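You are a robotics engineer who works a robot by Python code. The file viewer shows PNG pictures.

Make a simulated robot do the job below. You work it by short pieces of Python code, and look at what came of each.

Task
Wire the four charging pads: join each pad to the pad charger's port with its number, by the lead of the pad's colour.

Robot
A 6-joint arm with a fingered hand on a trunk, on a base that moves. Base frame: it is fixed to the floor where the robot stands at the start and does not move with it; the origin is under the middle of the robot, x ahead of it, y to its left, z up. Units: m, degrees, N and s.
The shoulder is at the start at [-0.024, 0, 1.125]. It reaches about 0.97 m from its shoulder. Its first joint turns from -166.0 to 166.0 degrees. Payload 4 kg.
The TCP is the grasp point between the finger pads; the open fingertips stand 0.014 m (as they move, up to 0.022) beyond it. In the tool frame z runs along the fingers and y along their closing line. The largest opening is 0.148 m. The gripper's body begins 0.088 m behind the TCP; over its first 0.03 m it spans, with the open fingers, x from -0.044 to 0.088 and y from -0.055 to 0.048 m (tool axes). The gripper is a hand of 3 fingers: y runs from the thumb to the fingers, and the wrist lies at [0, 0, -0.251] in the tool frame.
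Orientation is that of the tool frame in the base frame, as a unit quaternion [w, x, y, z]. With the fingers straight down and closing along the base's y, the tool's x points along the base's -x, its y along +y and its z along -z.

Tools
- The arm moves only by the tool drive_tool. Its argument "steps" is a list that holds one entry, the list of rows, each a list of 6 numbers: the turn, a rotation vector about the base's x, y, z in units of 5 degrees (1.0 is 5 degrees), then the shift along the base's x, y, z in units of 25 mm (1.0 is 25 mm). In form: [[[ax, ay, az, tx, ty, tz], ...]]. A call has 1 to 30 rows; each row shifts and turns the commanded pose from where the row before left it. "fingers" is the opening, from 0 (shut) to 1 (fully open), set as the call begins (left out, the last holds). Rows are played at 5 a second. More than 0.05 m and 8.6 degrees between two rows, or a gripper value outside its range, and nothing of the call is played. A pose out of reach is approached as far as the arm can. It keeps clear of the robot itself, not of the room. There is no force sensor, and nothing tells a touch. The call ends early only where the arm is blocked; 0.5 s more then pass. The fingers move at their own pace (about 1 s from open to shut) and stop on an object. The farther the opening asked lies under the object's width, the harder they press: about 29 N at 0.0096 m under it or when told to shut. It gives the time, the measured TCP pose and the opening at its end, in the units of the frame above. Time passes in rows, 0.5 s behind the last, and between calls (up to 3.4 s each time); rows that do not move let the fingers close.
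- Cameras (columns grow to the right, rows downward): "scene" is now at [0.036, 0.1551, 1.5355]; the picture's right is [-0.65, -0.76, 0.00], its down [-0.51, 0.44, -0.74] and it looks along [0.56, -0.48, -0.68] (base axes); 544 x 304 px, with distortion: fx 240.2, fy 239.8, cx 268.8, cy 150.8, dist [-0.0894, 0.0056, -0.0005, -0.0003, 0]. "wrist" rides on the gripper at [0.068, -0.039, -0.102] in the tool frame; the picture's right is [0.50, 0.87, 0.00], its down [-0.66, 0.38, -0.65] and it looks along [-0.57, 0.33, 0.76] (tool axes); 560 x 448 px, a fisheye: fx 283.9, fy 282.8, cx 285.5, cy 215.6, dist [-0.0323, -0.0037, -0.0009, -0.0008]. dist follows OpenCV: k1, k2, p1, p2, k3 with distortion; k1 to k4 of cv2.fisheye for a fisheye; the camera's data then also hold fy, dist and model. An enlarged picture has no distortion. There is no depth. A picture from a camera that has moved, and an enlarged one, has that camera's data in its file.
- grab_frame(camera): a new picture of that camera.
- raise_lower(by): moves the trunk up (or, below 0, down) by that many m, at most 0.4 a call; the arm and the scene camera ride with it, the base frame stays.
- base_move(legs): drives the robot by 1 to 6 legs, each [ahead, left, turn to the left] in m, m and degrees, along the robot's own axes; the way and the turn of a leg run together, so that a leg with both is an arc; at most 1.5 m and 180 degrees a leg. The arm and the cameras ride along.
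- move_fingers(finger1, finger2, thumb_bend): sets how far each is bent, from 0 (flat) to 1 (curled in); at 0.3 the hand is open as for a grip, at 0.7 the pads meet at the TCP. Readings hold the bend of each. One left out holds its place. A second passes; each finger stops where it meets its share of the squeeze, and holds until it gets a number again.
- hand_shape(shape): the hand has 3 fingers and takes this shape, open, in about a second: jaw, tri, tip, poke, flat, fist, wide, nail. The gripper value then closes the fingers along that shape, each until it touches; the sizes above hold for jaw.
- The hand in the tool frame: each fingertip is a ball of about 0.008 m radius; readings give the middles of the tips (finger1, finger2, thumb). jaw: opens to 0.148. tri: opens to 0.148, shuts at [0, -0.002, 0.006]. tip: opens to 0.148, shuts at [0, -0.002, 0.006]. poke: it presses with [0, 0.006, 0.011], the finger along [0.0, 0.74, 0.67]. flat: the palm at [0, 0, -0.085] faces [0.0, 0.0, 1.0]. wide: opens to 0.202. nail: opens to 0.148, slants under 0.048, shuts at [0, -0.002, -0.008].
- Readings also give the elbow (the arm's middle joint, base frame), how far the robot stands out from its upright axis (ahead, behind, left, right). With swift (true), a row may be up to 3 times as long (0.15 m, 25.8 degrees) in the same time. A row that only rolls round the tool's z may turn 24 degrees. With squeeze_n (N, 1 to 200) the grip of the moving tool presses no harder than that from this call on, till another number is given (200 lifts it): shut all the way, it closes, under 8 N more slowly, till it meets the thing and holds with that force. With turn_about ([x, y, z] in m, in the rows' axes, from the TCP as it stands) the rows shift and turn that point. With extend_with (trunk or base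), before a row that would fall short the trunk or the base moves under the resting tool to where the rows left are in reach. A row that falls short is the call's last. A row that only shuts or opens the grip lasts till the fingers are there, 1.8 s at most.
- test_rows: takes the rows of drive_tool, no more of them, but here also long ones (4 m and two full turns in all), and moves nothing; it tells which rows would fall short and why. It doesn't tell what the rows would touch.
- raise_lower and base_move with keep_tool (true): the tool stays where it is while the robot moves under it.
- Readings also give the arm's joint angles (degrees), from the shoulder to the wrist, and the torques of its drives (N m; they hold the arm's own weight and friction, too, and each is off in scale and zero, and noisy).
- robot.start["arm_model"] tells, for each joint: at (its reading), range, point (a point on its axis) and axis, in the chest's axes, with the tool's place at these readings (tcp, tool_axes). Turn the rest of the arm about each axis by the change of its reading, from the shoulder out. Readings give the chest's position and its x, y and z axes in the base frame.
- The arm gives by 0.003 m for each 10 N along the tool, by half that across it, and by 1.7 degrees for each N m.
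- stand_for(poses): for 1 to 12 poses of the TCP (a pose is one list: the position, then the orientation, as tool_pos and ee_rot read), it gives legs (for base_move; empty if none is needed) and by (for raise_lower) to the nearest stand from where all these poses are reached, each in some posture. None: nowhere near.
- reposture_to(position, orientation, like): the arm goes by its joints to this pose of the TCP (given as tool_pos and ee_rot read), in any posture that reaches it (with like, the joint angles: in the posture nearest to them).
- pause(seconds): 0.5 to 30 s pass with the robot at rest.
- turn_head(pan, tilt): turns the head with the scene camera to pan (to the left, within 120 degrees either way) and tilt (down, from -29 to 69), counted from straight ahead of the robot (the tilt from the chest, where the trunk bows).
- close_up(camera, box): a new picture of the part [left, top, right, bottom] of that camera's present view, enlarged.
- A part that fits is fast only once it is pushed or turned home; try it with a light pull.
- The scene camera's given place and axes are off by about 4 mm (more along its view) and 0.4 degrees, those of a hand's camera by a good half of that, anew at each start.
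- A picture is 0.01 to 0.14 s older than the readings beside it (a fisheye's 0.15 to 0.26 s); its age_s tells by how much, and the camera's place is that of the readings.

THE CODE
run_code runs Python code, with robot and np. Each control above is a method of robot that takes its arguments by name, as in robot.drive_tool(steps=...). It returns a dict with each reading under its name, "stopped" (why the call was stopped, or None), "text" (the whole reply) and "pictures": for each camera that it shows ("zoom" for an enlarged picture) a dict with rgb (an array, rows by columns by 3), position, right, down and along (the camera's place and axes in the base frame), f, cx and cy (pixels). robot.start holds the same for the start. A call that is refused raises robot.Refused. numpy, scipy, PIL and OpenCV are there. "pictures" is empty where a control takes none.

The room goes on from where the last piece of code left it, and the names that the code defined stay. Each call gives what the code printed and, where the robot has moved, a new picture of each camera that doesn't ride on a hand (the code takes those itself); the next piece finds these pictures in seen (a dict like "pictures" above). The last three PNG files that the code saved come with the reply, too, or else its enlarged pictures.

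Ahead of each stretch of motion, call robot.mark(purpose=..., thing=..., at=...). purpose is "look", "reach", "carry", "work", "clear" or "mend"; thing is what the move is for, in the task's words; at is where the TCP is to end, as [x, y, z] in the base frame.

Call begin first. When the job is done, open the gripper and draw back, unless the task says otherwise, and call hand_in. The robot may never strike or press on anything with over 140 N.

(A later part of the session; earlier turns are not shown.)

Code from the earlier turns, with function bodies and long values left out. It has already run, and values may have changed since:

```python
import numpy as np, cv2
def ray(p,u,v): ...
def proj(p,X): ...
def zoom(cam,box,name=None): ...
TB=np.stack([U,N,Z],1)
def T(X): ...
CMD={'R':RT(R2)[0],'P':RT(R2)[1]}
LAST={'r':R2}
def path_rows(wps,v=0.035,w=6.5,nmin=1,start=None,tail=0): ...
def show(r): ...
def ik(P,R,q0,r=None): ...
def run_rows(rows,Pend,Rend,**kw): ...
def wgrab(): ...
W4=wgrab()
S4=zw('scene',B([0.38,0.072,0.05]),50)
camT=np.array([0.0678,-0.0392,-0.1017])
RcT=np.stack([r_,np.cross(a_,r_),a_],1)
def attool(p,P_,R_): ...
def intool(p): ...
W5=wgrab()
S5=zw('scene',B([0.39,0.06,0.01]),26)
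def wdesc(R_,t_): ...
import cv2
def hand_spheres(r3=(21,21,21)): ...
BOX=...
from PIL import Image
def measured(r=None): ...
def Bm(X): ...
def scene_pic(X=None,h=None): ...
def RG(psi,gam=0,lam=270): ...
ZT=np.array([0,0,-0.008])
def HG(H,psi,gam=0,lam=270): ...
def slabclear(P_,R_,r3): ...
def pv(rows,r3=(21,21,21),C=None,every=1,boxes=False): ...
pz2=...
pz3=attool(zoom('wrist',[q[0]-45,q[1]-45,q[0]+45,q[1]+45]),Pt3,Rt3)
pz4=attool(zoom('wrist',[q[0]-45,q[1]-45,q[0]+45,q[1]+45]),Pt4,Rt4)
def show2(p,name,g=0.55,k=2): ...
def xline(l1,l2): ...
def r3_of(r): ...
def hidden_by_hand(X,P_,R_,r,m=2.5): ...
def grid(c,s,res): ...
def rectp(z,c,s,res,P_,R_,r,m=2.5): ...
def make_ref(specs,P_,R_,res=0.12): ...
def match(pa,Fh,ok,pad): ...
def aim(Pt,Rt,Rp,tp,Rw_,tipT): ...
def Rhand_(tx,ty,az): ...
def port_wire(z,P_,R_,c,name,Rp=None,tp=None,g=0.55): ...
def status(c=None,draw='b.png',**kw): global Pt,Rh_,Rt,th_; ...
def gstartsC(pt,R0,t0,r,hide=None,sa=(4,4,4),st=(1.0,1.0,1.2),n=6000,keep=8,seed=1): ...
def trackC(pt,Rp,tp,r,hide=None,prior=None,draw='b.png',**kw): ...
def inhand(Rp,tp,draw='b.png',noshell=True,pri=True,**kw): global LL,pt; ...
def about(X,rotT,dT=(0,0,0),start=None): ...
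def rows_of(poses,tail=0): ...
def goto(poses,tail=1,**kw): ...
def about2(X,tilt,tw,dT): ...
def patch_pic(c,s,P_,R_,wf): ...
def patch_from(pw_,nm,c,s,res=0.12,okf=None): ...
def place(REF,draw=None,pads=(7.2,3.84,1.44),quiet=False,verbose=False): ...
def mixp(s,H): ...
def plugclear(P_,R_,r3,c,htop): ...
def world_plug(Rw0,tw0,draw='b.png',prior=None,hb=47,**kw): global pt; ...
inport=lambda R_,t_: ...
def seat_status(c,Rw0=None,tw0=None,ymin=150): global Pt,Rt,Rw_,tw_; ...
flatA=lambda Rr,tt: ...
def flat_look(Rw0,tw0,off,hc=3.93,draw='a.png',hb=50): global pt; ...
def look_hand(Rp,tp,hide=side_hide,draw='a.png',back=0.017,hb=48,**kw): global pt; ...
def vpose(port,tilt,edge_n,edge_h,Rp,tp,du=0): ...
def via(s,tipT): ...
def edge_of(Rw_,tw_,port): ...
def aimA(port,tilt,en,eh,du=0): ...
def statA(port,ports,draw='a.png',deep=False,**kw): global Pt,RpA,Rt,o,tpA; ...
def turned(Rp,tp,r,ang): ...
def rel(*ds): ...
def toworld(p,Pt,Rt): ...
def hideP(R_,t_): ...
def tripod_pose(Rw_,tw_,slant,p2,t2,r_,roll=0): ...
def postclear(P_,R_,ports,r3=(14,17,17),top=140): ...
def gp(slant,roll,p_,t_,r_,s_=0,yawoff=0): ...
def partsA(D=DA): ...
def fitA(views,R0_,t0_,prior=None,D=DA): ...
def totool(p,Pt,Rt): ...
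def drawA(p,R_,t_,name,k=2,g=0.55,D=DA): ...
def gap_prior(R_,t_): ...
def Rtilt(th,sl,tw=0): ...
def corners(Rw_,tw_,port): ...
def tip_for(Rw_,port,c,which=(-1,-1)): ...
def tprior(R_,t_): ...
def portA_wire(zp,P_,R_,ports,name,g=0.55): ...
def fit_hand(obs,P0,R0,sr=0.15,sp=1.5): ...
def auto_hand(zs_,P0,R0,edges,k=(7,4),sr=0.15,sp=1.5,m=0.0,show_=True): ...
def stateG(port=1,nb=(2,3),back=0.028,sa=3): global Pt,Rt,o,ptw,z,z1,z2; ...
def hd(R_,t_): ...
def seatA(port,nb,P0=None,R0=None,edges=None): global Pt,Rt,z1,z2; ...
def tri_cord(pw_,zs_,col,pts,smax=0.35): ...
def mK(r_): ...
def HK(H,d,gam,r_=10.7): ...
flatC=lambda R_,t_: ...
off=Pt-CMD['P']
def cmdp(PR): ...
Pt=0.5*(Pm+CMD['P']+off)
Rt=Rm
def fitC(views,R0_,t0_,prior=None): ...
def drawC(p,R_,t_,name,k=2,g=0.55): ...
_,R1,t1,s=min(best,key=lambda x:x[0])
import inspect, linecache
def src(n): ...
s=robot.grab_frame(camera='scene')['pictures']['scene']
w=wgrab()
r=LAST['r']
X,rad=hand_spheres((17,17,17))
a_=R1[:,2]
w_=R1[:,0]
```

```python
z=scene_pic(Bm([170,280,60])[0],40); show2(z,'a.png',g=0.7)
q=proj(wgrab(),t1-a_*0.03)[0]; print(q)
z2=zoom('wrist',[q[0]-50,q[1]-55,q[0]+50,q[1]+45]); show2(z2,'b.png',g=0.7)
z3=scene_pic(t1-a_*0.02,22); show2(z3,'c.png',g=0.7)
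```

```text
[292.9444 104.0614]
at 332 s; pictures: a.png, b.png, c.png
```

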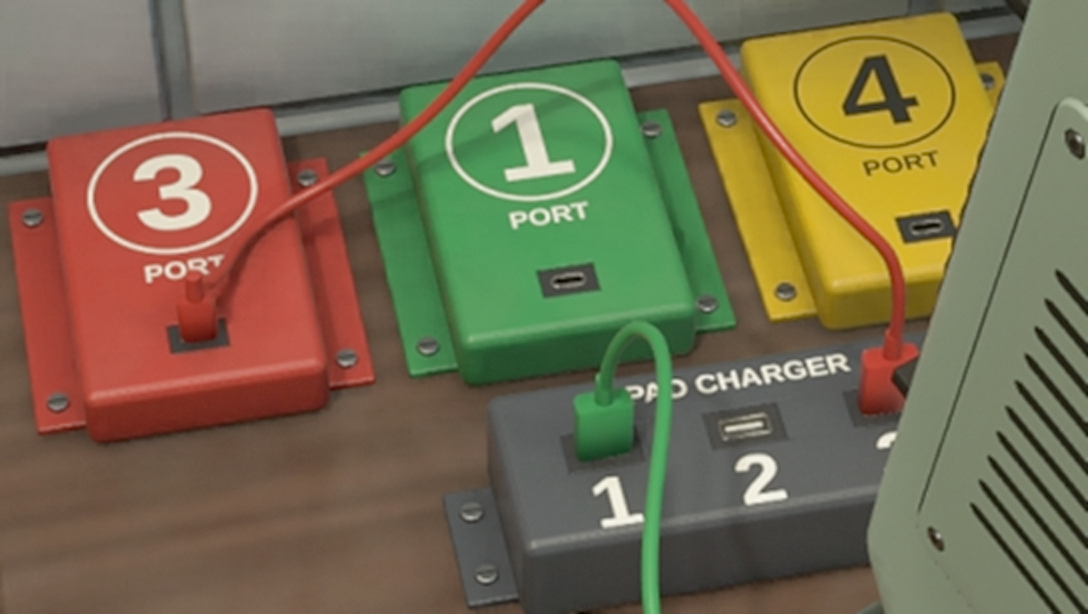

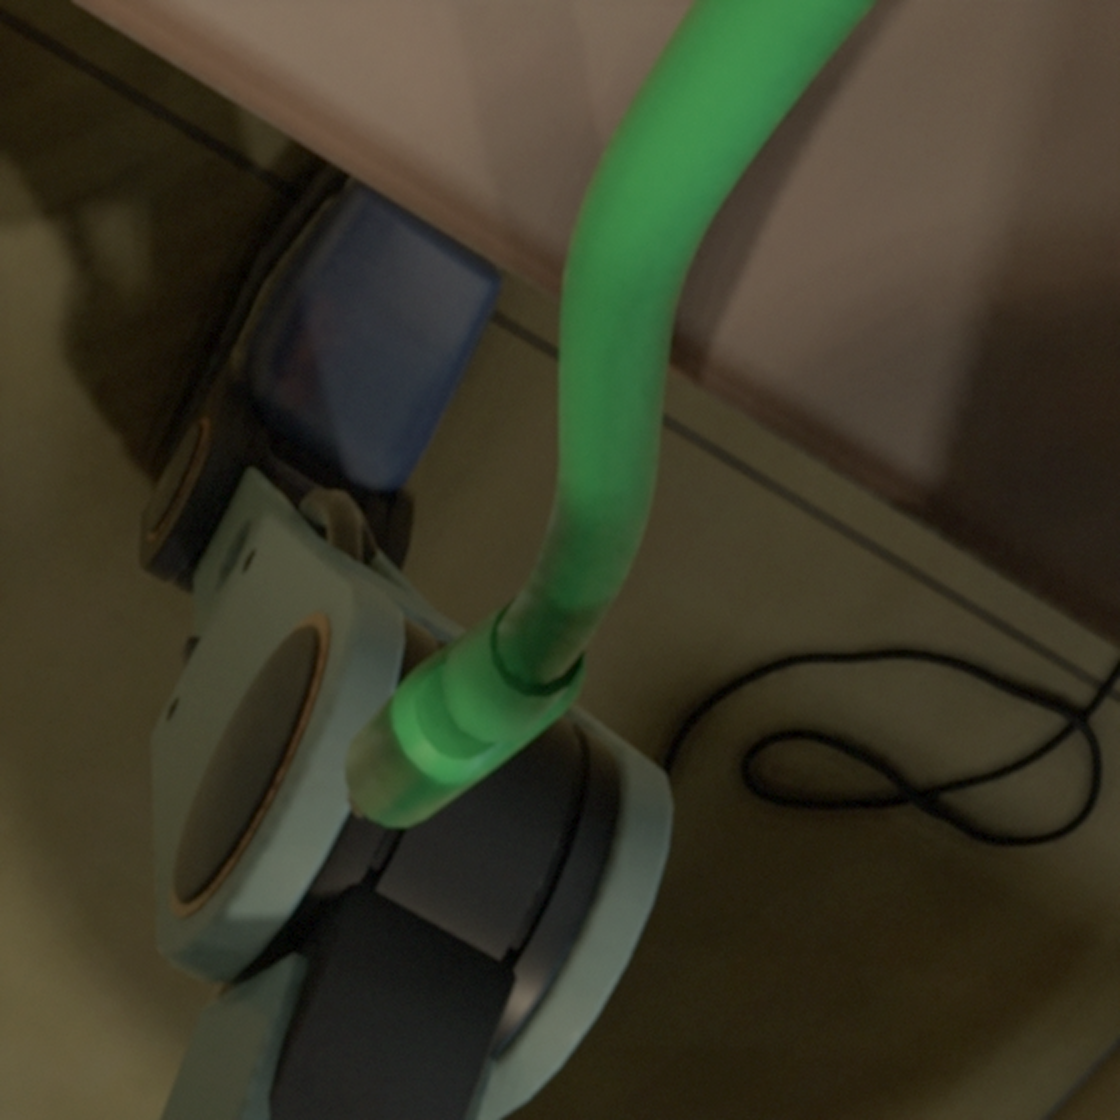

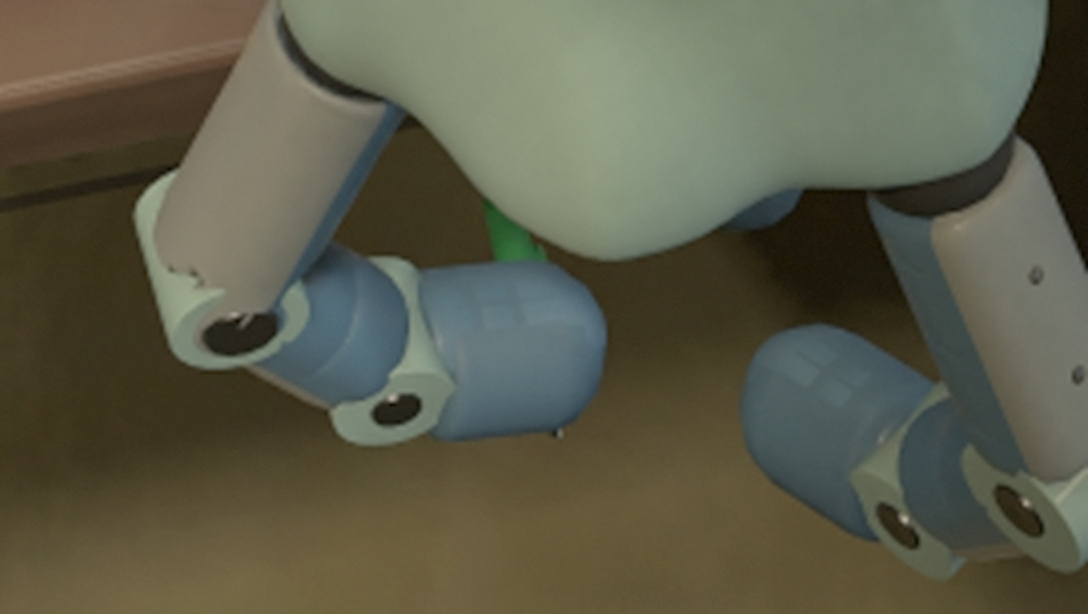

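```python
keys=sorted([k for k in linecache.cache if k.startswith('code')],key=lambda k:int(k[4:]))
print(len(keys),keys[-1])
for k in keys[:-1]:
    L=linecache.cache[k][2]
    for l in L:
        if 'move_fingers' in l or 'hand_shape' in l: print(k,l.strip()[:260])
st=robot.start; print({k:st[k] for k in ('shape','bend','fingertips','width') if k in st})
# any stored replies with other shapes
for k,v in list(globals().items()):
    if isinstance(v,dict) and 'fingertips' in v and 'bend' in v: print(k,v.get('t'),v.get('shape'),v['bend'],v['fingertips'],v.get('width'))
```

```text
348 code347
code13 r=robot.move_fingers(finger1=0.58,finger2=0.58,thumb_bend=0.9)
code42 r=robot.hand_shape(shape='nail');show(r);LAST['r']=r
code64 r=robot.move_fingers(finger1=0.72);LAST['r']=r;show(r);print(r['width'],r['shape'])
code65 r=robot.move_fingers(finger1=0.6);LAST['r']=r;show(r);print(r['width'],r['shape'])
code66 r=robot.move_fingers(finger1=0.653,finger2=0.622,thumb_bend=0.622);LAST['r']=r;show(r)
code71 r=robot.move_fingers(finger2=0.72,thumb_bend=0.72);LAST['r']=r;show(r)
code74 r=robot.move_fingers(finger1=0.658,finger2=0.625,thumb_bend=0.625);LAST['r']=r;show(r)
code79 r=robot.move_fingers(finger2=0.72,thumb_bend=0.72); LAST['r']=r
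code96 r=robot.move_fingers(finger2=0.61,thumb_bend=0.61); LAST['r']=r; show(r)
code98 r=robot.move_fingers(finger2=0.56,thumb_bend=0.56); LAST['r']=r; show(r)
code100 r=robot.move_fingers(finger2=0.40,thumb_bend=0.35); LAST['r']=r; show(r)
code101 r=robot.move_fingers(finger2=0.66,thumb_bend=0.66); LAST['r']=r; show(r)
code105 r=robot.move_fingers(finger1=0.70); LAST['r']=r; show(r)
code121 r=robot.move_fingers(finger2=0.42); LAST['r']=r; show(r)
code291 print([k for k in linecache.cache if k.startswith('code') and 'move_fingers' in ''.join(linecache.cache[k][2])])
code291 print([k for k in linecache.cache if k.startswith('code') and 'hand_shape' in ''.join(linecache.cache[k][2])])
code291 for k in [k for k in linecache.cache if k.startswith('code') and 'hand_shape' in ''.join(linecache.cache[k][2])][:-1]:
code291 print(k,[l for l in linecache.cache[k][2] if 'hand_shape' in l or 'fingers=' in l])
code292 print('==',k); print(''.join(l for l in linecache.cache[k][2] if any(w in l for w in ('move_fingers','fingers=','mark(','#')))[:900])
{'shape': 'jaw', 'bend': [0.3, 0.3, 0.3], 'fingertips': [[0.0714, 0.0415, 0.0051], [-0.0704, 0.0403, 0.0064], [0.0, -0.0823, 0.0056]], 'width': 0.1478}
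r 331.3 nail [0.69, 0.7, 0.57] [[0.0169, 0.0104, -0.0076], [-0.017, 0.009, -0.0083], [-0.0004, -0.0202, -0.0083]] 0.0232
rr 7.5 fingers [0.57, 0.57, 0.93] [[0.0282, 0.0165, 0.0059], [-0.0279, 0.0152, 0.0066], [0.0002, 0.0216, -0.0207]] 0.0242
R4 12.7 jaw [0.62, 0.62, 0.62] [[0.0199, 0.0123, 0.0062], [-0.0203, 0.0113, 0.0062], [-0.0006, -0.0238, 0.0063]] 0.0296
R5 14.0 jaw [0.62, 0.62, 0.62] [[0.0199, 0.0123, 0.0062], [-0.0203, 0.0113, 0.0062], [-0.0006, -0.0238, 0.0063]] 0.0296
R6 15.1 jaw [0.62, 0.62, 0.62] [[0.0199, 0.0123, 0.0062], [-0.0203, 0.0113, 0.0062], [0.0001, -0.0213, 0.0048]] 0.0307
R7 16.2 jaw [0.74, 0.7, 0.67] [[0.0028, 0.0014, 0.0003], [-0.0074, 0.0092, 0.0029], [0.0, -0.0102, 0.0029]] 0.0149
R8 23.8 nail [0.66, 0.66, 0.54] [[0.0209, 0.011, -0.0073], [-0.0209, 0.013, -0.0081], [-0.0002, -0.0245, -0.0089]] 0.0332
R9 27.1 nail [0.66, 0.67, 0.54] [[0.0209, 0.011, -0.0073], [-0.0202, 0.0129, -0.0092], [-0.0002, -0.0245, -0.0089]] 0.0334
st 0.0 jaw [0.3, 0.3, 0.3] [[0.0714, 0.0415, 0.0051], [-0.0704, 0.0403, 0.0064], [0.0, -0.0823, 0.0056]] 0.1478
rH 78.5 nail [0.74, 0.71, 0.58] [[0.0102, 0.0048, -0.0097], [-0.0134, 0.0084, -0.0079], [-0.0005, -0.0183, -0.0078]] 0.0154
at 332 s; pictures: none, as the robot has not moved
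```

```python
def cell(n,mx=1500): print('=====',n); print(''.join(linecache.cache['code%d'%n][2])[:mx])
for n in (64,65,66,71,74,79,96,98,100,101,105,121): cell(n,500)
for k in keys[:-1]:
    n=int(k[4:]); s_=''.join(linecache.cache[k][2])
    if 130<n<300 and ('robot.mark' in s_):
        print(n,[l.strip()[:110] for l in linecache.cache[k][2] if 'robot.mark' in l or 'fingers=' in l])
```

```text
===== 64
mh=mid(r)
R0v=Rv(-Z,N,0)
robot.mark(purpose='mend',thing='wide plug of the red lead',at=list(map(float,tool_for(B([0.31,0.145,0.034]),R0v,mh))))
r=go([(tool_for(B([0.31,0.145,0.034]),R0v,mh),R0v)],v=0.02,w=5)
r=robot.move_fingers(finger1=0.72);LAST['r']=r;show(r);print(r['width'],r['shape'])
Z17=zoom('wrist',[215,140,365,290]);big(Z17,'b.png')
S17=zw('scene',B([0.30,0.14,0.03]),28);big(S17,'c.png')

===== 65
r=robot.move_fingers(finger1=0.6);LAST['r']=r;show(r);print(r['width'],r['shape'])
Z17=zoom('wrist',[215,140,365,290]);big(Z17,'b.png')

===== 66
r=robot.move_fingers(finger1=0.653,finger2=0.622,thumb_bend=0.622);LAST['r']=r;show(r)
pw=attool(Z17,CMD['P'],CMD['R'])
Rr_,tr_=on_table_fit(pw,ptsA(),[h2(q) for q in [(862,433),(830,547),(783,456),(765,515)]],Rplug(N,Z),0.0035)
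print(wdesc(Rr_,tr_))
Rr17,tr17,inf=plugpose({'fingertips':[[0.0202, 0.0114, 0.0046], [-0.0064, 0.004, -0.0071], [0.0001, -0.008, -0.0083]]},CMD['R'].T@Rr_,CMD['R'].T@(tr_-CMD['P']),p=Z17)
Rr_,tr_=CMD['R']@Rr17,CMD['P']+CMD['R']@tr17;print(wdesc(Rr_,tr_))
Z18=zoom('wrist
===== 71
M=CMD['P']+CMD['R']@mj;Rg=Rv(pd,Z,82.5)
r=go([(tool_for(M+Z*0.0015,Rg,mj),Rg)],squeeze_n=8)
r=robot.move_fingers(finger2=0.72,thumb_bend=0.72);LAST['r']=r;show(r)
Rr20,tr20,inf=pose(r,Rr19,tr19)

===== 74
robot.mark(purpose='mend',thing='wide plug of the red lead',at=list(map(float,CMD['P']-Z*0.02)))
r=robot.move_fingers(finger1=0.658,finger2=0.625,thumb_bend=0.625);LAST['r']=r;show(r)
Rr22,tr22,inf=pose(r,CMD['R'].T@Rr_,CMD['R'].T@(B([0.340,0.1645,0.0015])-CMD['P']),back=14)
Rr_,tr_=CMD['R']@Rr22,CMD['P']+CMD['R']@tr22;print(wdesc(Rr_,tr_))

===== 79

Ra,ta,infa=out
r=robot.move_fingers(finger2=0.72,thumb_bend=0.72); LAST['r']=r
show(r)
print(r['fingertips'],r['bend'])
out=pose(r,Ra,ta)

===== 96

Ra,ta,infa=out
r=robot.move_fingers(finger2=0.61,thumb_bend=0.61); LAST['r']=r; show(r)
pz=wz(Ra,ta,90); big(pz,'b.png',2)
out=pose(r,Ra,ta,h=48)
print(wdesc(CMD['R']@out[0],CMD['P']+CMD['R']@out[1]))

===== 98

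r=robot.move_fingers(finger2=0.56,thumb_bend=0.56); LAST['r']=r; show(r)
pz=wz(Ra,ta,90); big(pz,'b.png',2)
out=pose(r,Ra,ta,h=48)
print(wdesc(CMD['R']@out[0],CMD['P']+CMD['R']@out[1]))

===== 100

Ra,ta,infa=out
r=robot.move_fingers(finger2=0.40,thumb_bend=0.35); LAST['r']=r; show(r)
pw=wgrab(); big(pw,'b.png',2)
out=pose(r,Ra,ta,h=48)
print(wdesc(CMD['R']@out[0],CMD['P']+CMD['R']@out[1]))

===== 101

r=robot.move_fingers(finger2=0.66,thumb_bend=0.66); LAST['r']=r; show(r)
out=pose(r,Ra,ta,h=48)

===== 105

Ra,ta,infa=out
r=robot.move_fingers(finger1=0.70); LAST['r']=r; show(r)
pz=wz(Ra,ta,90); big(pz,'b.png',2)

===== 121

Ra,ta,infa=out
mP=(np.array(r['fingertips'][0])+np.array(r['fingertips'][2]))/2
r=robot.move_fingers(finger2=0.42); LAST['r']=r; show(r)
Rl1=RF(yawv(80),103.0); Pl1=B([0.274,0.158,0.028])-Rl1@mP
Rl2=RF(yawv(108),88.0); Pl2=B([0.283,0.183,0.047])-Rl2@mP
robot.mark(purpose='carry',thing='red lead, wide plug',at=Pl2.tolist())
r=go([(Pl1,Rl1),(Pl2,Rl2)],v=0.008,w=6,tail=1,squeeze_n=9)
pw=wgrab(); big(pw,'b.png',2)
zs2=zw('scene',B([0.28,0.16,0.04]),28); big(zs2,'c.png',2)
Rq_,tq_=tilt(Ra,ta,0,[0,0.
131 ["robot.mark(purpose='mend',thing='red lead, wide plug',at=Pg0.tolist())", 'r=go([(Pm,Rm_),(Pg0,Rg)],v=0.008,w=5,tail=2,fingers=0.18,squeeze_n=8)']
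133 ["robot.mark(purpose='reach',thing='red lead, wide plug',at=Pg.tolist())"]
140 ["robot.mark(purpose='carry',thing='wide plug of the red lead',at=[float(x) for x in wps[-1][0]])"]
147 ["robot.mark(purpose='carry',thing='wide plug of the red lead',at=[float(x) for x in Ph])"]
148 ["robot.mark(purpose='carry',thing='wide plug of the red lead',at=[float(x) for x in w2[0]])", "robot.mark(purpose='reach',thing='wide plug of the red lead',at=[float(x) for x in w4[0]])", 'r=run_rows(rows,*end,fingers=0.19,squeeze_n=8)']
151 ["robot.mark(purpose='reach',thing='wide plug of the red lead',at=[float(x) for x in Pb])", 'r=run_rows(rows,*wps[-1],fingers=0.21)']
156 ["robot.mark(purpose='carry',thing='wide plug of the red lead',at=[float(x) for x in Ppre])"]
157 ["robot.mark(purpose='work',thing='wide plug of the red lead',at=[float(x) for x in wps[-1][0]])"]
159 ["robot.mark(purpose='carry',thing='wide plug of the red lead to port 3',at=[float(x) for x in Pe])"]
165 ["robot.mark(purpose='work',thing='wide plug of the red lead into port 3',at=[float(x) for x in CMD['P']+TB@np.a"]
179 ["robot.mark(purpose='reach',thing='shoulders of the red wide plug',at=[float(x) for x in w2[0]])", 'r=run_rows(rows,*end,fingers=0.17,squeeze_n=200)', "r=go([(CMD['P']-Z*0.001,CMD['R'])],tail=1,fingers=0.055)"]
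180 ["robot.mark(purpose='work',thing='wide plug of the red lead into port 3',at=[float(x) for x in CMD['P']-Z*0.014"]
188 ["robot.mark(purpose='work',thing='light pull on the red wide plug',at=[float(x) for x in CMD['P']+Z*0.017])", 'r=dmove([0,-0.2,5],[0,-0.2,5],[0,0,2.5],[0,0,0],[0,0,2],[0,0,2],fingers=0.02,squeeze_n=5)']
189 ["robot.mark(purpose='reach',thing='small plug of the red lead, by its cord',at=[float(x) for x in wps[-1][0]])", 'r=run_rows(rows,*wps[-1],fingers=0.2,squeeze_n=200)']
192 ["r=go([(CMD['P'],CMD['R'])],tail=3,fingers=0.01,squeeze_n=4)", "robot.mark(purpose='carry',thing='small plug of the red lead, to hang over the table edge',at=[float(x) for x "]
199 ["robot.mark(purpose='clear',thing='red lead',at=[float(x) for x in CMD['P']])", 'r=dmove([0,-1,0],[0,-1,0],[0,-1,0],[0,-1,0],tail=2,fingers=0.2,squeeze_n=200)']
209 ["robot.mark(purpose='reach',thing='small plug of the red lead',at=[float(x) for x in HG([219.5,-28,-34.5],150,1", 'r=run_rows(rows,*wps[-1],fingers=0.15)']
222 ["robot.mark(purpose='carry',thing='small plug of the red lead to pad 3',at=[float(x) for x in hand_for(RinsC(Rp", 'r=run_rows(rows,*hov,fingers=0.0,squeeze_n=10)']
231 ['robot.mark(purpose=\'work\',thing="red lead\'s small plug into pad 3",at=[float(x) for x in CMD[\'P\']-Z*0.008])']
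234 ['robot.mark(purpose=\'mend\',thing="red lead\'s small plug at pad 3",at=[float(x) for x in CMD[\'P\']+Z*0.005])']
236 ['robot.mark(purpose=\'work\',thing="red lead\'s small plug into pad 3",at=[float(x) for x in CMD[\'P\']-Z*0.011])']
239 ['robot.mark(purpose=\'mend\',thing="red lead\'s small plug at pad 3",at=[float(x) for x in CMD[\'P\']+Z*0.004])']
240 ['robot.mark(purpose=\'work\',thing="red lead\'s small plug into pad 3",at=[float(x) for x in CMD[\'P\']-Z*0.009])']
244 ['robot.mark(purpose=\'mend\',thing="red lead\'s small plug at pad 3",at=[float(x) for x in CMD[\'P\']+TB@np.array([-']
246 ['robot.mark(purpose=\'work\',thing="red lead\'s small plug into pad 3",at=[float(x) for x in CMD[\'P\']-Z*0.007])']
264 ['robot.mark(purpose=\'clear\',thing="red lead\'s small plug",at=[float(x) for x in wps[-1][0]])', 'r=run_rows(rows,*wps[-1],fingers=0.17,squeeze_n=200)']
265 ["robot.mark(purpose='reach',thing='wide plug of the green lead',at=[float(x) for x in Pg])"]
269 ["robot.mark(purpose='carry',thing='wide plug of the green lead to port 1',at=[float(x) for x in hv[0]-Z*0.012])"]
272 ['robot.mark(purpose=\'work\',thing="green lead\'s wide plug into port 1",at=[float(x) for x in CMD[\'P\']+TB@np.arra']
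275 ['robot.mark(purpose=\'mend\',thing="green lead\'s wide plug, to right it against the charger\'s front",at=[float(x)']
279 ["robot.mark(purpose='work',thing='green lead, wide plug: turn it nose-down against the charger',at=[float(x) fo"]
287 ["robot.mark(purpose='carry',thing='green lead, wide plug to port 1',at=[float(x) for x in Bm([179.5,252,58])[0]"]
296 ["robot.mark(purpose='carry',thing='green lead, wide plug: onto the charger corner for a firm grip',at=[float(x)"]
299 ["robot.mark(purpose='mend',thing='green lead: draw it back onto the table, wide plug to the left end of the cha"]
at 332 s; pictures: none, as the robot has not moved
```

```python
def tile(ps,name,g=0.6,H=560):
    ims=[cv2.resize((255*(p['rgb']/255.)**g).astype(np.uint8),(int(p['rgb'].shape[1]*H/p['rgb'].shape[0]),H),interpolation=cv2.INTER_CUBIC) for p in ps]
    Image.fromarray(np.hstack(ims)).save(name)
tile([pz2,pz3,pz4],'a.png')
tile([W4,S4],'b.png',g=0.8)
tile([W5,S5],'c.png',g=0.8)
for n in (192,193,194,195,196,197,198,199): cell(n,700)
```

```text
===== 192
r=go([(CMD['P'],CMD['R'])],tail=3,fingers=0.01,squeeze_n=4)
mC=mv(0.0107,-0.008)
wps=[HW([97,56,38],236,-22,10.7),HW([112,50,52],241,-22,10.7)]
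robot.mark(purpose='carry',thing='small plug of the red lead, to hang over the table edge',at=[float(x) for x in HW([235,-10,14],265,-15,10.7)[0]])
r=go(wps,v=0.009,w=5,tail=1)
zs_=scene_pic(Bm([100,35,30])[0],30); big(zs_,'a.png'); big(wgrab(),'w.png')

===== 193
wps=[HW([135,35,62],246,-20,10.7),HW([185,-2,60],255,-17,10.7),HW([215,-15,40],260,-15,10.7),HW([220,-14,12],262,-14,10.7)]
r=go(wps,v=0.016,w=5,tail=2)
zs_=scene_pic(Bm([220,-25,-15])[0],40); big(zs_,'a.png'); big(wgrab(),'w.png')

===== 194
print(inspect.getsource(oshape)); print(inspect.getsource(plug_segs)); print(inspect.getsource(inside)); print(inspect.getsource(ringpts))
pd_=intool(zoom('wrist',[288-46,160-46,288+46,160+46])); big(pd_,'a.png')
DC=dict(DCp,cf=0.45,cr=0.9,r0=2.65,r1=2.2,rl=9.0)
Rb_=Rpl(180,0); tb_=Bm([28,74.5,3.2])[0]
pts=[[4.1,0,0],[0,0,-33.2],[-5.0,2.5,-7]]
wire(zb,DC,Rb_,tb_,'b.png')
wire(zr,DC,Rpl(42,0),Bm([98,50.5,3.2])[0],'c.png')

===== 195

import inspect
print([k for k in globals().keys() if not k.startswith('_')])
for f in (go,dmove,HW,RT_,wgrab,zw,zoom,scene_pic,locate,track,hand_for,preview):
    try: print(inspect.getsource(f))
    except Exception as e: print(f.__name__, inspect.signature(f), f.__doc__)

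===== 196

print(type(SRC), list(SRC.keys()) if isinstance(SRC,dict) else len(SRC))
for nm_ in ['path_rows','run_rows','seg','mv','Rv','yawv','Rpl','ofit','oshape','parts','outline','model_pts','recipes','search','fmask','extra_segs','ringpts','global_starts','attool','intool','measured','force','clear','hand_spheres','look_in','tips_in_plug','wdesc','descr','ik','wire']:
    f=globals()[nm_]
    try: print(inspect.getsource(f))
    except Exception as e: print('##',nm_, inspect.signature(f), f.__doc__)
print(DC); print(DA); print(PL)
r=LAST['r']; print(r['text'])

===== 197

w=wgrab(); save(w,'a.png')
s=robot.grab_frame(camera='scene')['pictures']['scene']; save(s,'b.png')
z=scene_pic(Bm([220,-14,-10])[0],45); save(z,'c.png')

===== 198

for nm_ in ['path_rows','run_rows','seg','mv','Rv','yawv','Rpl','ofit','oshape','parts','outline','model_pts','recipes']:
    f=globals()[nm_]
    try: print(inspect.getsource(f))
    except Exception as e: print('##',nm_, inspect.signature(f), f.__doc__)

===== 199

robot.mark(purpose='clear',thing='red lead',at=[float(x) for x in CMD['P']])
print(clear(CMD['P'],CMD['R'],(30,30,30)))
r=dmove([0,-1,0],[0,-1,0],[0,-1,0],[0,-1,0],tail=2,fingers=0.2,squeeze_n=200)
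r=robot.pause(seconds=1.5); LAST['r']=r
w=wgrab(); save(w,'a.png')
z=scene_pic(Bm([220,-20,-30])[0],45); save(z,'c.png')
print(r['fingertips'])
at 332 s; pictures: a.png, b.png, c.png
```

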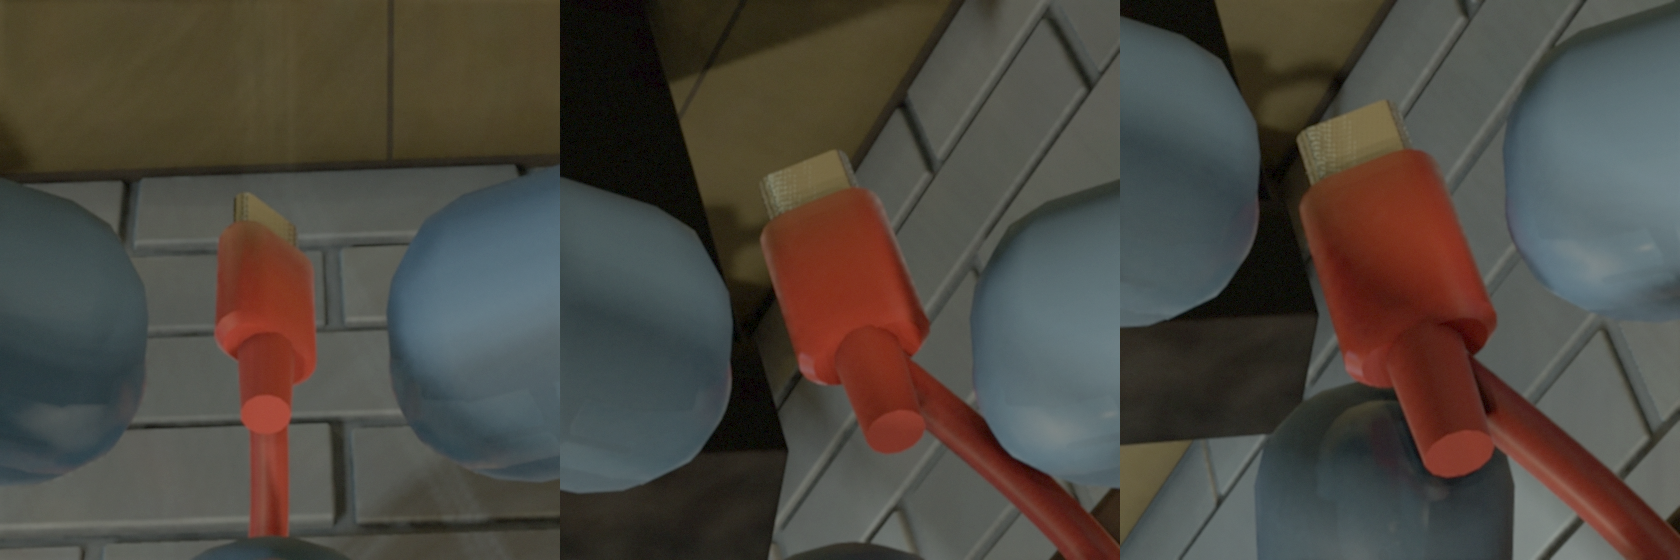

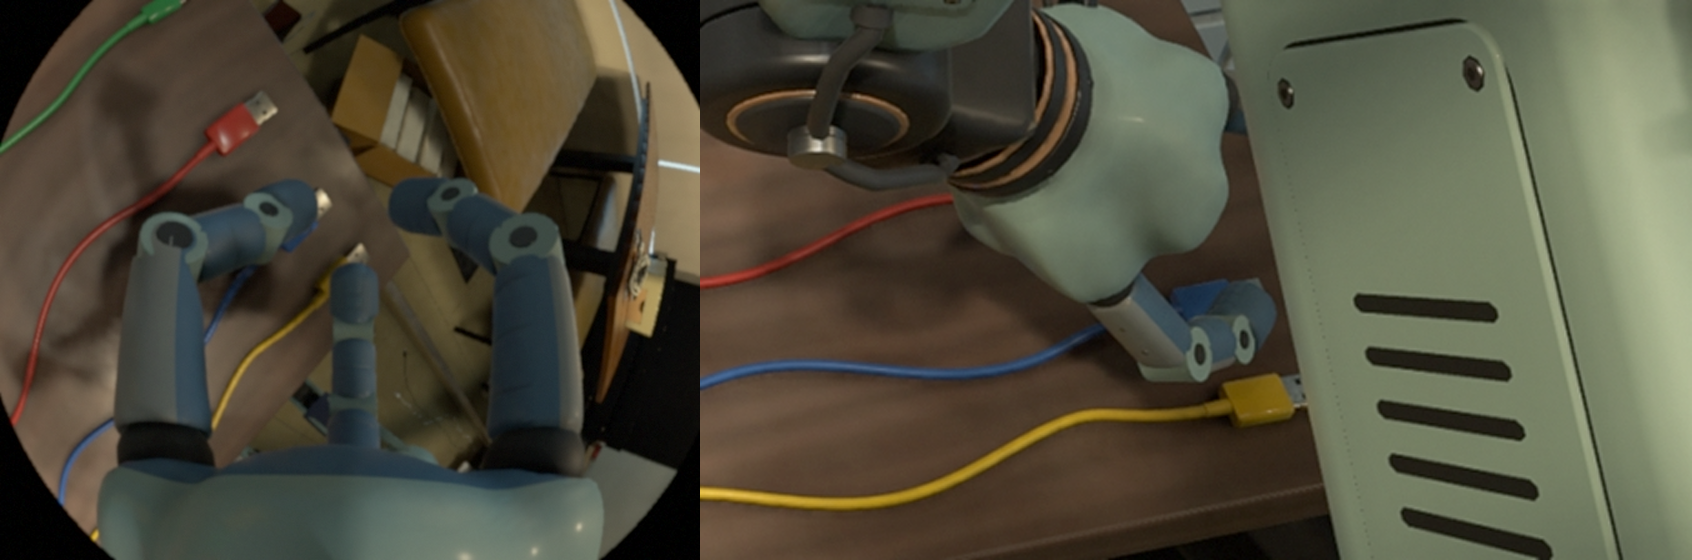

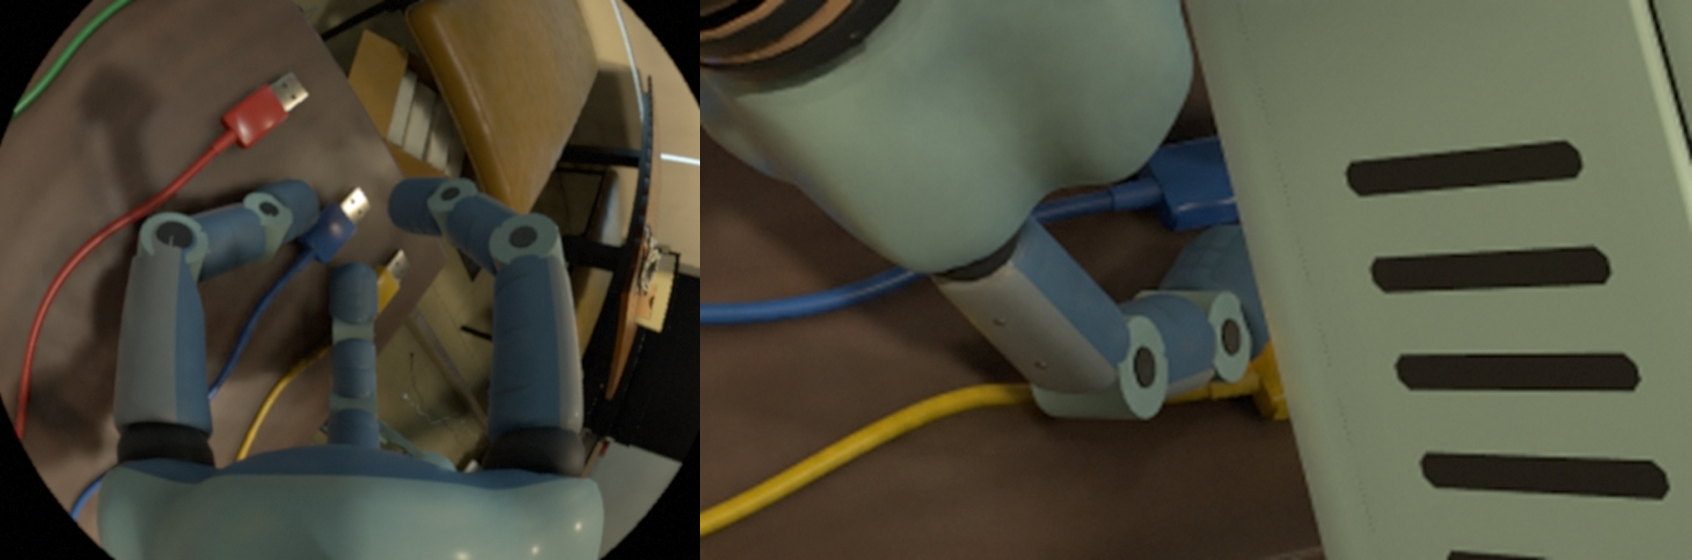

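```python
def capt(p,uv,ang,delta):
    o_,d_=ray(intool(p),*uv); e=np.array([np.cos(np.radians(ang)),np.sin(np.radians(ang)),0]); n_=np.cross([0,0,1],e)
    n_*=np.sign(n_@o_); s=(delta/1000-o_@n_)/(d_@n_); X=(o_+s*d_)*1000; return np.array([X@e,X[2]]).round(1)
w=wgrab()
for dl in (8,10):
    print('delta',dl)
    print(' nail r20  thumb c,b',capt(w,(120,184),270,dl+1),capt(w,(196,160),270,dl),' f1 c,b',capt(w,(442.5,185),30,dl+1),capt(w,(366,160),30,dl))
    print(' jaw r23.7 thumb c,b',capt(W4,(175/1.25,232/1.25),270,dl+1),capt(W4,(268/1.25,207/1.25),270,dl),' f1 c,b',capt(W4,(525/1.25,235/1.25),30,dl+1),capt(W4,(452/1.25,193/1.25),30,dl))
show2(W4,'a.png'); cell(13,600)
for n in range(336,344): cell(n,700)
```

```text
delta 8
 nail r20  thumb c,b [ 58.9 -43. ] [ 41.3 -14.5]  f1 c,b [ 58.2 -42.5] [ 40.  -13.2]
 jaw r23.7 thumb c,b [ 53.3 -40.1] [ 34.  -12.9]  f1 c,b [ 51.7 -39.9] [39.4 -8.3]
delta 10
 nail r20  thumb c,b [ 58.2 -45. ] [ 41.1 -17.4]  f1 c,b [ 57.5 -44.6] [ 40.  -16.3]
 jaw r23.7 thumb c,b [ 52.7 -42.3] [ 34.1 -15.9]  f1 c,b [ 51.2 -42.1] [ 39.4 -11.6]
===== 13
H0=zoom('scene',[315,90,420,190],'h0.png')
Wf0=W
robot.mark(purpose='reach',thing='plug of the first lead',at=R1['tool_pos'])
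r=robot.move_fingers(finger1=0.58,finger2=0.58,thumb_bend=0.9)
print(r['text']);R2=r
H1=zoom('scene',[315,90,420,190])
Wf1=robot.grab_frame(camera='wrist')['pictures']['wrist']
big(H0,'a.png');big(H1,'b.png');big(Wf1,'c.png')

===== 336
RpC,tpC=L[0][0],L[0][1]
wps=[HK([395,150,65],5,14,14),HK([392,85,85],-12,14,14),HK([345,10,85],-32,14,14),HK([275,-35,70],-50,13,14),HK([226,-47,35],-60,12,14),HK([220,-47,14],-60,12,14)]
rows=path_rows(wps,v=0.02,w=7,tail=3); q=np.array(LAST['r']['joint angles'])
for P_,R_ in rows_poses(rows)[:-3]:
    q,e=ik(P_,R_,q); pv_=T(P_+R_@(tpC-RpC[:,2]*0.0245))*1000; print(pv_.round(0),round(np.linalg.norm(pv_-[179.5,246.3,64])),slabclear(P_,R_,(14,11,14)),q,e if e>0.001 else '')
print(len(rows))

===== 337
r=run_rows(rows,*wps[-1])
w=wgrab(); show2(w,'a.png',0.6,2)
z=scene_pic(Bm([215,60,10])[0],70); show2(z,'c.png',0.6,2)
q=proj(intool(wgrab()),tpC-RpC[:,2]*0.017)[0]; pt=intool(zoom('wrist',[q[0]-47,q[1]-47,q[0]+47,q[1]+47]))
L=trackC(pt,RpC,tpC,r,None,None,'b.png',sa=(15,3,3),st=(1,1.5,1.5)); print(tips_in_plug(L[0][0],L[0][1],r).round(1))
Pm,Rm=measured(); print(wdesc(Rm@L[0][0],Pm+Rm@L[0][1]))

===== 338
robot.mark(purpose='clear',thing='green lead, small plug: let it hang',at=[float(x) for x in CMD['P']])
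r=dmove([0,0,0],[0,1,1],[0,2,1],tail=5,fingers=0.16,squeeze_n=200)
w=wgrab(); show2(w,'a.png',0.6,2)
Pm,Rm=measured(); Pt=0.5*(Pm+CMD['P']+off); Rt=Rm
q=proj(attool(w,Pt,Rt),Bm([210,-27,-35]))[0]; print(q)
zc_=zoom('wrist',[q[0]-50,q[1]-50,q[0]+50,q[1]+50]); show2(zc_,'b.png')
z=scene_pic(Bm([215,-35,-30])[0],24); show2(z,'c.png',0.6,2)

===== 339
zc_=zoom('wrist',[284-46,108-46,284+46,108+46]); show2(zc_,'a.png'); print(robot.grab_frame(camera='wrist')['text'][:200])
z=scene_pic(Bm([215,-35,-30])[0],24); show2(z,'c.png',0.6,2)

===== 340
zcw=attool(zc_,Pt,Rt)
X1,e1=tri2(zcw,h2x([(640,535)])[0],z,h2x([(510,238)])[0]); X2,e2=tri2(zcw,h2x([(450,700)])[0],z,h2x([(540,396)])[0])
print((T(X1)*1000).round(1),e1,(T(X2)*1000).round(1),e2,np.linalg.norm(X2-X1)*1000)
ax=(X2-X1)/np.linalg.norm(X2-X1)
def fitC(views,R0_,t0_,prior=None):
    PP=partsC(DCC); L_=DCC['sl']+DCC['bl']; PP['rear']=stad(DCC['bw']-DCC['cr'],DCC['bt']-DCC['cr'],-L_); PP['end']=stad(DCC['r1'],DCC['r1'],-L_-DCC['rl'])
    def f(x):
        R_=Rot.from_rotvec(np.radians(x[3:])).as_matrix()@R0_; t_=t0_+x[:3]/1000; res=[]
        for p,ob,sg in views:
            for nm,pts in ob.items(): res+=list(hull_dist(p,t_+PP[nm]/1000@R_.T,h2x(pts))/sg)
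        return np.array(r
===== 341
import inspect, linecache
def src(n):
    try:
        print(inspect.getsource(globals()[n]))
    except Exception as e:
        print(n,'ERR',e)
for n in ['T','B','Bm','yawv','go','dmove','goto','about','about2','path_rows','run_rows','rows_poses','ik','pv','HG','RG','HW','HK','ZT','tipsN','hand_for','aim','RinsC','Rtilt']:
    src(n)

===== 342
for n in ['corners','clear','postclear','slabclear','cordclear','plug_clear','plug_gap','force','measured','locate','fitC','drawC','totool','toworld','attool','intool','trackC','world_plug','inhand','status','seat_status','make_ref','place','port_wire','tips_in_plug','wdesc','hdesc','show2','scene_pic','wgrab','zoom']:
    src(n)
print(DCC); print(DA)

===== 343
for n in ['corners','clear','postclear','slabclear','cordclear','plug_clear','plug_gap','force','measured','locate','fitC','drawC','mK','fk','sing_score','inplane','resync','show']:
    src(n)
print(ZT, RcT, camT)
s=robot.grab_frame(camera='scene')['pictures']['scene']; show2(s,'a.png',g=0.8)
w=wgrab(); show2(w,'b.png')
at 332 s; pictures: a.png
```

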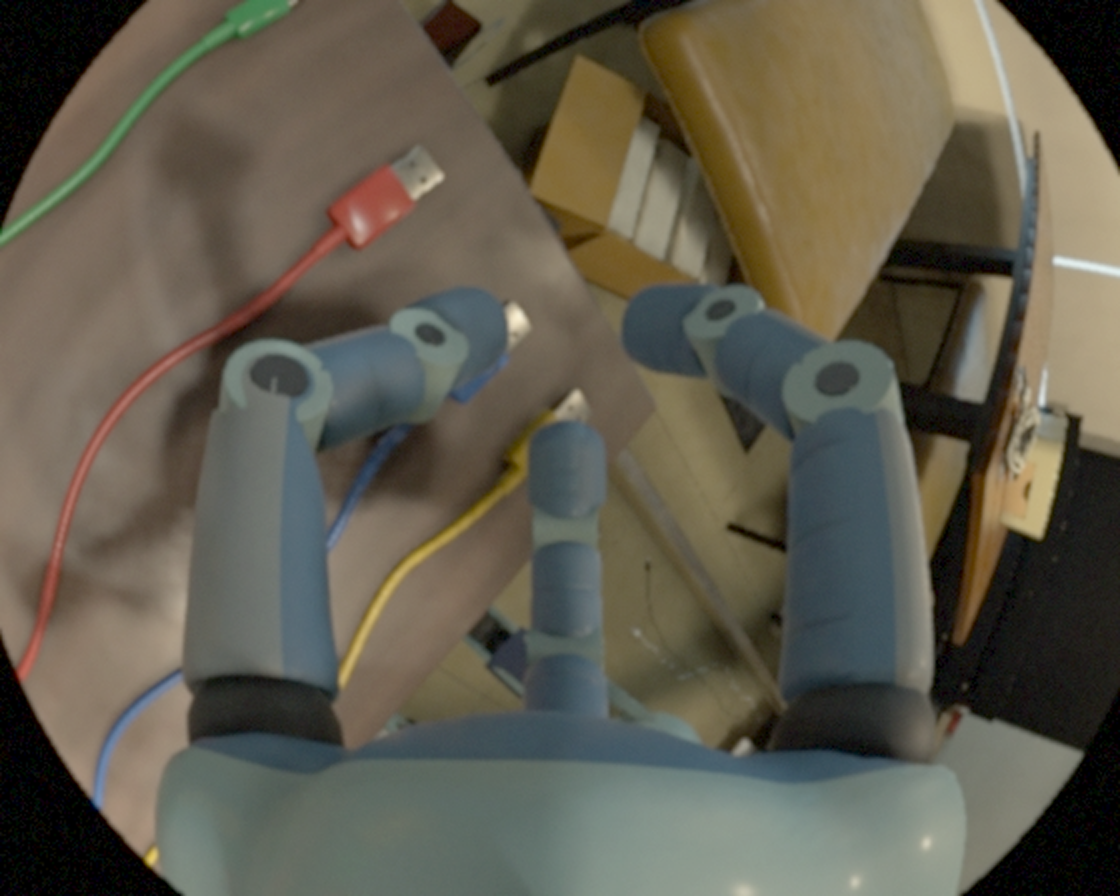

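```python
hand_spheres_nail=hand_spheres
def hand_spheres_jaw(r3=(21,21,21)):
    S=[]
    for i,(ang,r_) in enumerate(zip((30,150,270),r3)):
        e=np.array([np.cos(np.radians(ang)),np.sin(np.radians(ang)),0]); z=np.array([0,0,1.])
        a=e*r_+6*z; b=(e*(r_+11)-14.5*z) if i==2 else (e*(r_+16)-10.3*z); c=e*(r_*0.8+33.5)-42*z; d=e*42-100*z
        for s in np.linspace(0,1,5): S.append((a+(b-a)*s,8.6))
        S.append((b,10.8))
        for s in np.linspace(0,1,6): S.append((b+(c-b)*s,9.3))
        S.append((c,13))
        for s in np.linspace(0,1,6): S.append((c+(d-c)*s,11))
    e=np.array([0.866,-0.5,0]); w_=np.array([0.5,0.866,0])
    for rr in (55,70,85):
        for ww in (-8,8): S.append((e*rr+w_*ww+np.array([0,0,-103.]),15))
    return np.array([s[0] for s in S]),np.array([s[1] for s in S])
hand_spheres=hand_spheres_jaw
ZJ=np.array([0,0,0.006]); E2=np.array([-0.866,0.5,0])
def poseJ(Rw_,tw_,psi,gam,lam,p_=-20,e_=-4,r_=12.5):
    """finger1/thumb pinch line at p_ along the plug and e_ across it (negative: away from finger2)"""
    R_=RG(psi,gam,lam); a=Rw_[:,2]; up=R_@E2; up=up-a*(up@a); up/=np.linalg.norm(up)
    M=tw_+(a*p_+up*e_)/1000; return M-R_@(ZJ-E2*r_/2000),R_
for p_ in (-21,-18):
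  for psi in range(0,61,10):
    best=None
    for lam in range(0,360,15):
        for gam in range(0,40,2):
            P_,R_=poseJ(R1,t1,psi,gam,lam,p_)
            ang=np.degrees(np.arccos(R_[:,2]@a_))
            if best is not None and ang>=best[0]: continue
            c=slabclear(P_,R_,(17,24,17))
            if c[0]>=2.5: best=(round(ang,1),psi,gam,lam,c,(T(P_+R_@ZJ)*1000).round(1))
    print(p_,best)
print('now',slabclear(CMD['P'],CMD['R'],(20,26,20)))
```

```text
-21 (np.float64(57.5), 0, 14, 300, (3.0, 45), array([214.6, -33.4, -33.1]))
-21 (np.float64(52.7), 10, 10, 315, (2.5, 46), array([214.9, -33.6, -33.3]))
-21 (np.float64(46.9), 20, 4, 330, (2.8, 46), array([215.1, -33.6, -33.4]))
-21 (np.float64(42.2), 30, 2, 90, (2.8, 9), array([215.2, -33.6, -33.3]))
-21 (np.float64(47.0), 40, 14, 195, (2.5, 8), array([215.4, -33.6, -33.7]))
-21 (np.float64(57.1), 50, 16, 240, (2.5, 5), array([215.3, -33.6, -34.6]))
-21 (np.float64(65.0), 60, 30, 225, (3.0, 5), array([215.5, -33.6, -34. ]))
-18 (np.float64(55.2), 0, 12, 255, (2.5, 46), array([215.2, -35.6, -35.7]))
-18 (np.float64(50.9), 10, 8, 315, (2.6, 46), array([215.2, -35.6, -35.4]))
-18 (np.float64(45.5), 20, 2, 330, (2.6, 47), array([215.5, -35.7, -35.5]))
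-18 (np.float64(42.2), 30, 2, 90, (3.5, 50), array([215.6, -35.7, -35.4]))
-18 (np.float64(45.1), 40, 24, 180, (2.6, 8), array([215.8, -35.7, -35.3]))
-18 (np.float64(52.5), 50, 18, 210, (2.9, 5), array([215.9, -35.7, -36. ]))
-18 (np.float64(60.4), 60, 24, 225, (2.9, 5), array([215.9, -35.6, -36. ]))
now (14.6, 5)
at 332 s; pictures: none, as the robot has not moved
```

```python
XP=np.array([0.5,0.866,0])   # finger1 minus thumb
def rel(Rw_,R_):
    a=Rw_[:,2]; x=R_@XP; th=np.degrees(np.arccos(R_[:,2]@a)); lat=np.degrees(np.arcsin(a@x)); xp=x-a*(x@a); xp/=np.linalg.norm(xp)
    tw=np.degrees(np.arctan((xp@Rw_[:,0])/(xp@Rw_[:,1]))); return round(th,1),round(lat,1),round(tw,1)
q0=np.array(LAST['r']['joint angles'])
for psi in (15,20,25,30,35):
    for lft in (0,6,12,18):
        for out in range(-4,24,2):
            v=lft*np.array([-1,0])+out*np.array([0,-1]); gam=np.hypot(*v); lam=np.degrees(np.arctan2(v[1],v[0]))
            P_,R_=poseJ(R1,t1,psi,gam,lam,-19.5); c=slabclear(P_,R_,(17,24,17))
            if c[0]>=2.5: print(psi,'left',lft,'out',out,rel(R1,R_),c,ik(P_,R_,q0)[0]); break
```

```text
15 left 0 out 6 (np.float64(50.1), np.float64(18.5), np.float64(19.8)) (3.2, 47) [ -3.8  36.6   0.  138.9   5.6  -9.1 133. ]
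15 left 6 out 8 (np.float64(51.4), np.float64(14.7), np.float64(15.9)) (3.3, 47) [ -8.8  37.2   0.  139.7  36.1 -14.1 107.6]
15 left 12 out 12 (np.float64(55.3), np.float64(11.7), np.float64(12.2)) (3.1, 50) [ -14.1   38.8    0.   141.1 -134.    22.9  283.7]
15 left 18 out 16 (np.float64(59.6), np.float64(8.9), np.float64(8.3)) (3.3, 50) [-19.5  41.4   0.  141.6  53.2 -31.4 103.1]
20 left 0 out 4 (np.float64(48.1), np.float64(14.5), np.float64(23.0)) (3.9, 47) [ -3.7  36.6   0.  137.4   7.6  -5.6 126. ]
20 left 6 out 6 (np.float64(49.4), np.float64(10.6), np.float64(19.0)) (2.9, 50) [ -8.6  37.1   0.  138.3  45.2 -11.2  93.3]
20 left 12 out 10 (np.float64(53.3), np.float64(7.2), np.float64(15.0)) (2.8, 50) [ -13.7   38.5    0.   139.8 -128.2   20.2  272.3]
20 left 18 out 14 (np.float64(57.6), np.float64(4.2), np.float64(10.7)) (3.3, 50) [-19.1  40.9   0.  140.5  57.3 -28.8  93.1]
25 left 0 out 0 (np.float64(44.2), np.float64(10.6), np.float64(26.3)) (3.3, 50) [ -3.5  36.8   0.  134.4 -20.8   1.3 149.1]
25 left 6 out 4 (np.float64(47.4), np.float64(6.6), np.float64(22.2)) (3.0, 50) [ -8.3  37.    0.  136.8  59.6  -8.8  73.5]
25 left 12 out 8 (np.float64(51.3), np.float64(3.0), np.float64(18.0)) (3.2, 50) [ -13.4   38.2    0.   138.5 -120.7   17.8  259.3]
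25 left 18 out 10 (np.float64(53.7), np.float64(-0.7), np.float64(13.5)) (2.6, 50) [-18.2  40.    0.  138.1  68.2 -24.4  75.6]
30 left 0 out -2 (np.float64(42.2), np.float64(7.2), np.float64(30.0)) (3.6, 9) [ -3.4  37.    0.  132.8  -4.3   4.6 127.6]
30 left 6 out 2 (np.float64(45.4), np.float64(2.9), np.float64(25.7)) (3.7, 50) [ -8.1  37.1   0.  135.3 -98.5   7.4 226.3]
30 left 12 out 4 (np.float64(47.3), np.float64(-1.2), np.float64(21.4)) (2.6, 50) [-12.8  38.    0.  135.7 -99.6  14.5 232.2]
30 left 18 out 6 (np.float64(49.8), np.float64(-5.2), np.float64(16.9)) (2.6, 50) [-17.4  39.6   0.  135.5 -97.2  21.4 234.6]
35 left 0 out 2 (np.float64(46.2), np.float64(3.6), np.float64(33.4)) (3.2, 9) [ -3.6  36.7   0.  135.9  15.4  -2.2 103. ]
35 left 6 out 0 (np.float64(43.4), np.float64(-0.6), np.float64(29.4)) (3.0, 9) [ -7.9  37.2   0.  133.8 -72.2   7.3 194.8]
35 left 12 out 0 (np.float64(43.3), np.float64(-5.0), np.float64(25.3)) (2.7, 50) [-12.2  38.1   0.  132.8 -72.9  14.  199.7]
35 left 18 out 2 (np.float64(45.9), np.float64(-9.2), np.float64(20.9)) (3.2, 50) [-16.6  39.5   0.  132.7 -79.8  20.3 211. ]
at 332 s; pictures: none, as the robot has not moved
```

```python
bendJ=lambda r_:float(0.70-(r_-8.2)/190)
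offv=np.array(off) if np.ndim(off) else off; print(offv)
gJ=poseJ(R1,t1,30,2.5,90,-21,-5.5); gJ=(gJ[0]-offv,gJ[1]); print((T(gJ[0]+gJ[1]@ZJ)*1000).round(1),rel(R1,gJ[1]),slabclear(*gJ,(19,28,19)))
pre=(gJ[0]+TB@np.array([0,-0.003,0.017]),RG(30,4,90))
rows=path_rows([pre],v=0.02,w=7,tail=3)
cordG=np.array([[208,60,6],[208,30,6],[209,2,2],[212,-14,-10],[214,-28,-28],[217.4,-44.7,-45.9]],float)
pv(rows,(19,28,19),cordG)
Wprev=attool(z2,Pt,Rt); print((T(Pt)*1000).round(1))
```

```text
[ 0.0006 -0.0009  0.0002]
[214.7 -33.4 -34.4] (np.float64(41.7), np.float64(7.2), np.float64(30.0)) (1.1, 9)
0 [223. -49.  16.] (14.0, 5) (21.2, 0)  [ -5.7  32.4   0.  130.6 -14.7  20.5 112.4] 
1 [221. -46.  12.] (11.4, 5) (18.1, 0)  [ -5.1  32.8   0.  130.9 -12.3  18.4 115.4] 
2 [219. -43.   7.] (9.0, 5) (14.0, 38)  [ -4.5  33.2   0.  131.2  -9.5  15.9 118.6] 
3 [217. -40.   2.] (7.5, 5) (9.1, 38)  [ -4.   33.7   0.  131.7  -6.3  13.3 121.6] 
4 [216. -37.  -2.] (7.1, 5) (6.2, 38)  [ -3.6  34.2   0.  132.2  -3.1  10.8 123.9] 
5 [215. -36.  -3.] (7.2, 5) (5.5, 38)  [ -3.5  34.4   0.  132.4  -1.4   9.7 124.7] 
6 [215. -36.  -3.] (7.2, 5) (5.5, 38)  [ -3.5  34.4   0.  132.4  -1.4   9.7 124.7] 
7 [215. -36.  -3.] (7.2, 5) (5.5, 38)  [ -3.5  34.4   0.  132.4  -1.4   9.7 124.7] 
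8 [215. -36.  -3.] (7.2, 5) (5.5, 38)  [ -3.5  34.4   0.  132.4  -1.4   9.7 124.7] 
[225.3 -50.5   9.5]
at 332 s; pictures: none, as the robot has not moved
```

```python
gJ=poseJ(R1,t1,30,2.2,90,-21,-5.5); gJ=(gJ[0]-offv,gJ[1])
robot.mark(purpose='reach',thing='green lead, small plug',at=[float(x) for x in gJ[0]])
r=robot.move_fingers(finger1=bendJ(18),finger2=bendJ(27),thumb_bend=bendJ(18)); LAST['r']=r; show(r)
r=run_rows(rows,*pre,squeeze_n=6)
w=wgrab(); show2(w,'a.png',0.6)
Pm,Rm=measured(); Pt2=0.5*(Pm+CMD['P']+offv); Rt2=Rm
q=proj(attool(w,Pt2,Rt2),t1-a_*0.018)[0]; print(q)
zc2=attool(zoom('wrist',[q[0]-46,q[1]-46,q[0]+46,q[1]+46]),Pt2,Rt2); drawC(zc2,R1,t1,'b.png')
z=scene_pic(t1-a_*0.015,24); drawC(z,R1,t1,'c.png')
```

```text
t 333.0 tcp(T) [225.6885 -50.5525   9.2   ] err mm(T) [ 1.4333  0.8175 -0.4302] rot err [ 0.1456  0.0329 -0.2336] stopped None
 bend [0.66, 0.61, 0.63] tips [[0.0153, 0.0081, 0.0042], [-0.0216, 0.0132, 0.0061], [-0.0003, -0.0102, -0.0008]] 
 q [-5.7, 32.2, 0.0, 130.6, -15.8, 21.3, 111.0] tau [1.29, -16.77, 0.9, -1.95, -0.03, -0.02, -0.09]
t 334.9 tcp(T) [215.7746 -35.9112 -12.2   ] err mm(T) [ 1.0387  0.256  -0.7811] rot err [-0.2641  0.0272  0.075 ] stopped None
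 bend [0.64, 0.6, 0.64] tips [[0.0166, 0.0092, 0.0052], [-0.023, 0.0132, 0.006], [0.0004, -0.0188, 0.0061]] 
 q [-3.2, 34.5, 0.0, 132.1, -0.4, 10.0, 123.3] tau [1.45, -16.93, 0.44, -1.82, -0.09, -0.15, -0.11]
[282.6924 163.1735]
at 335 s; pictures: scene, a.png, b.png, c.png
```

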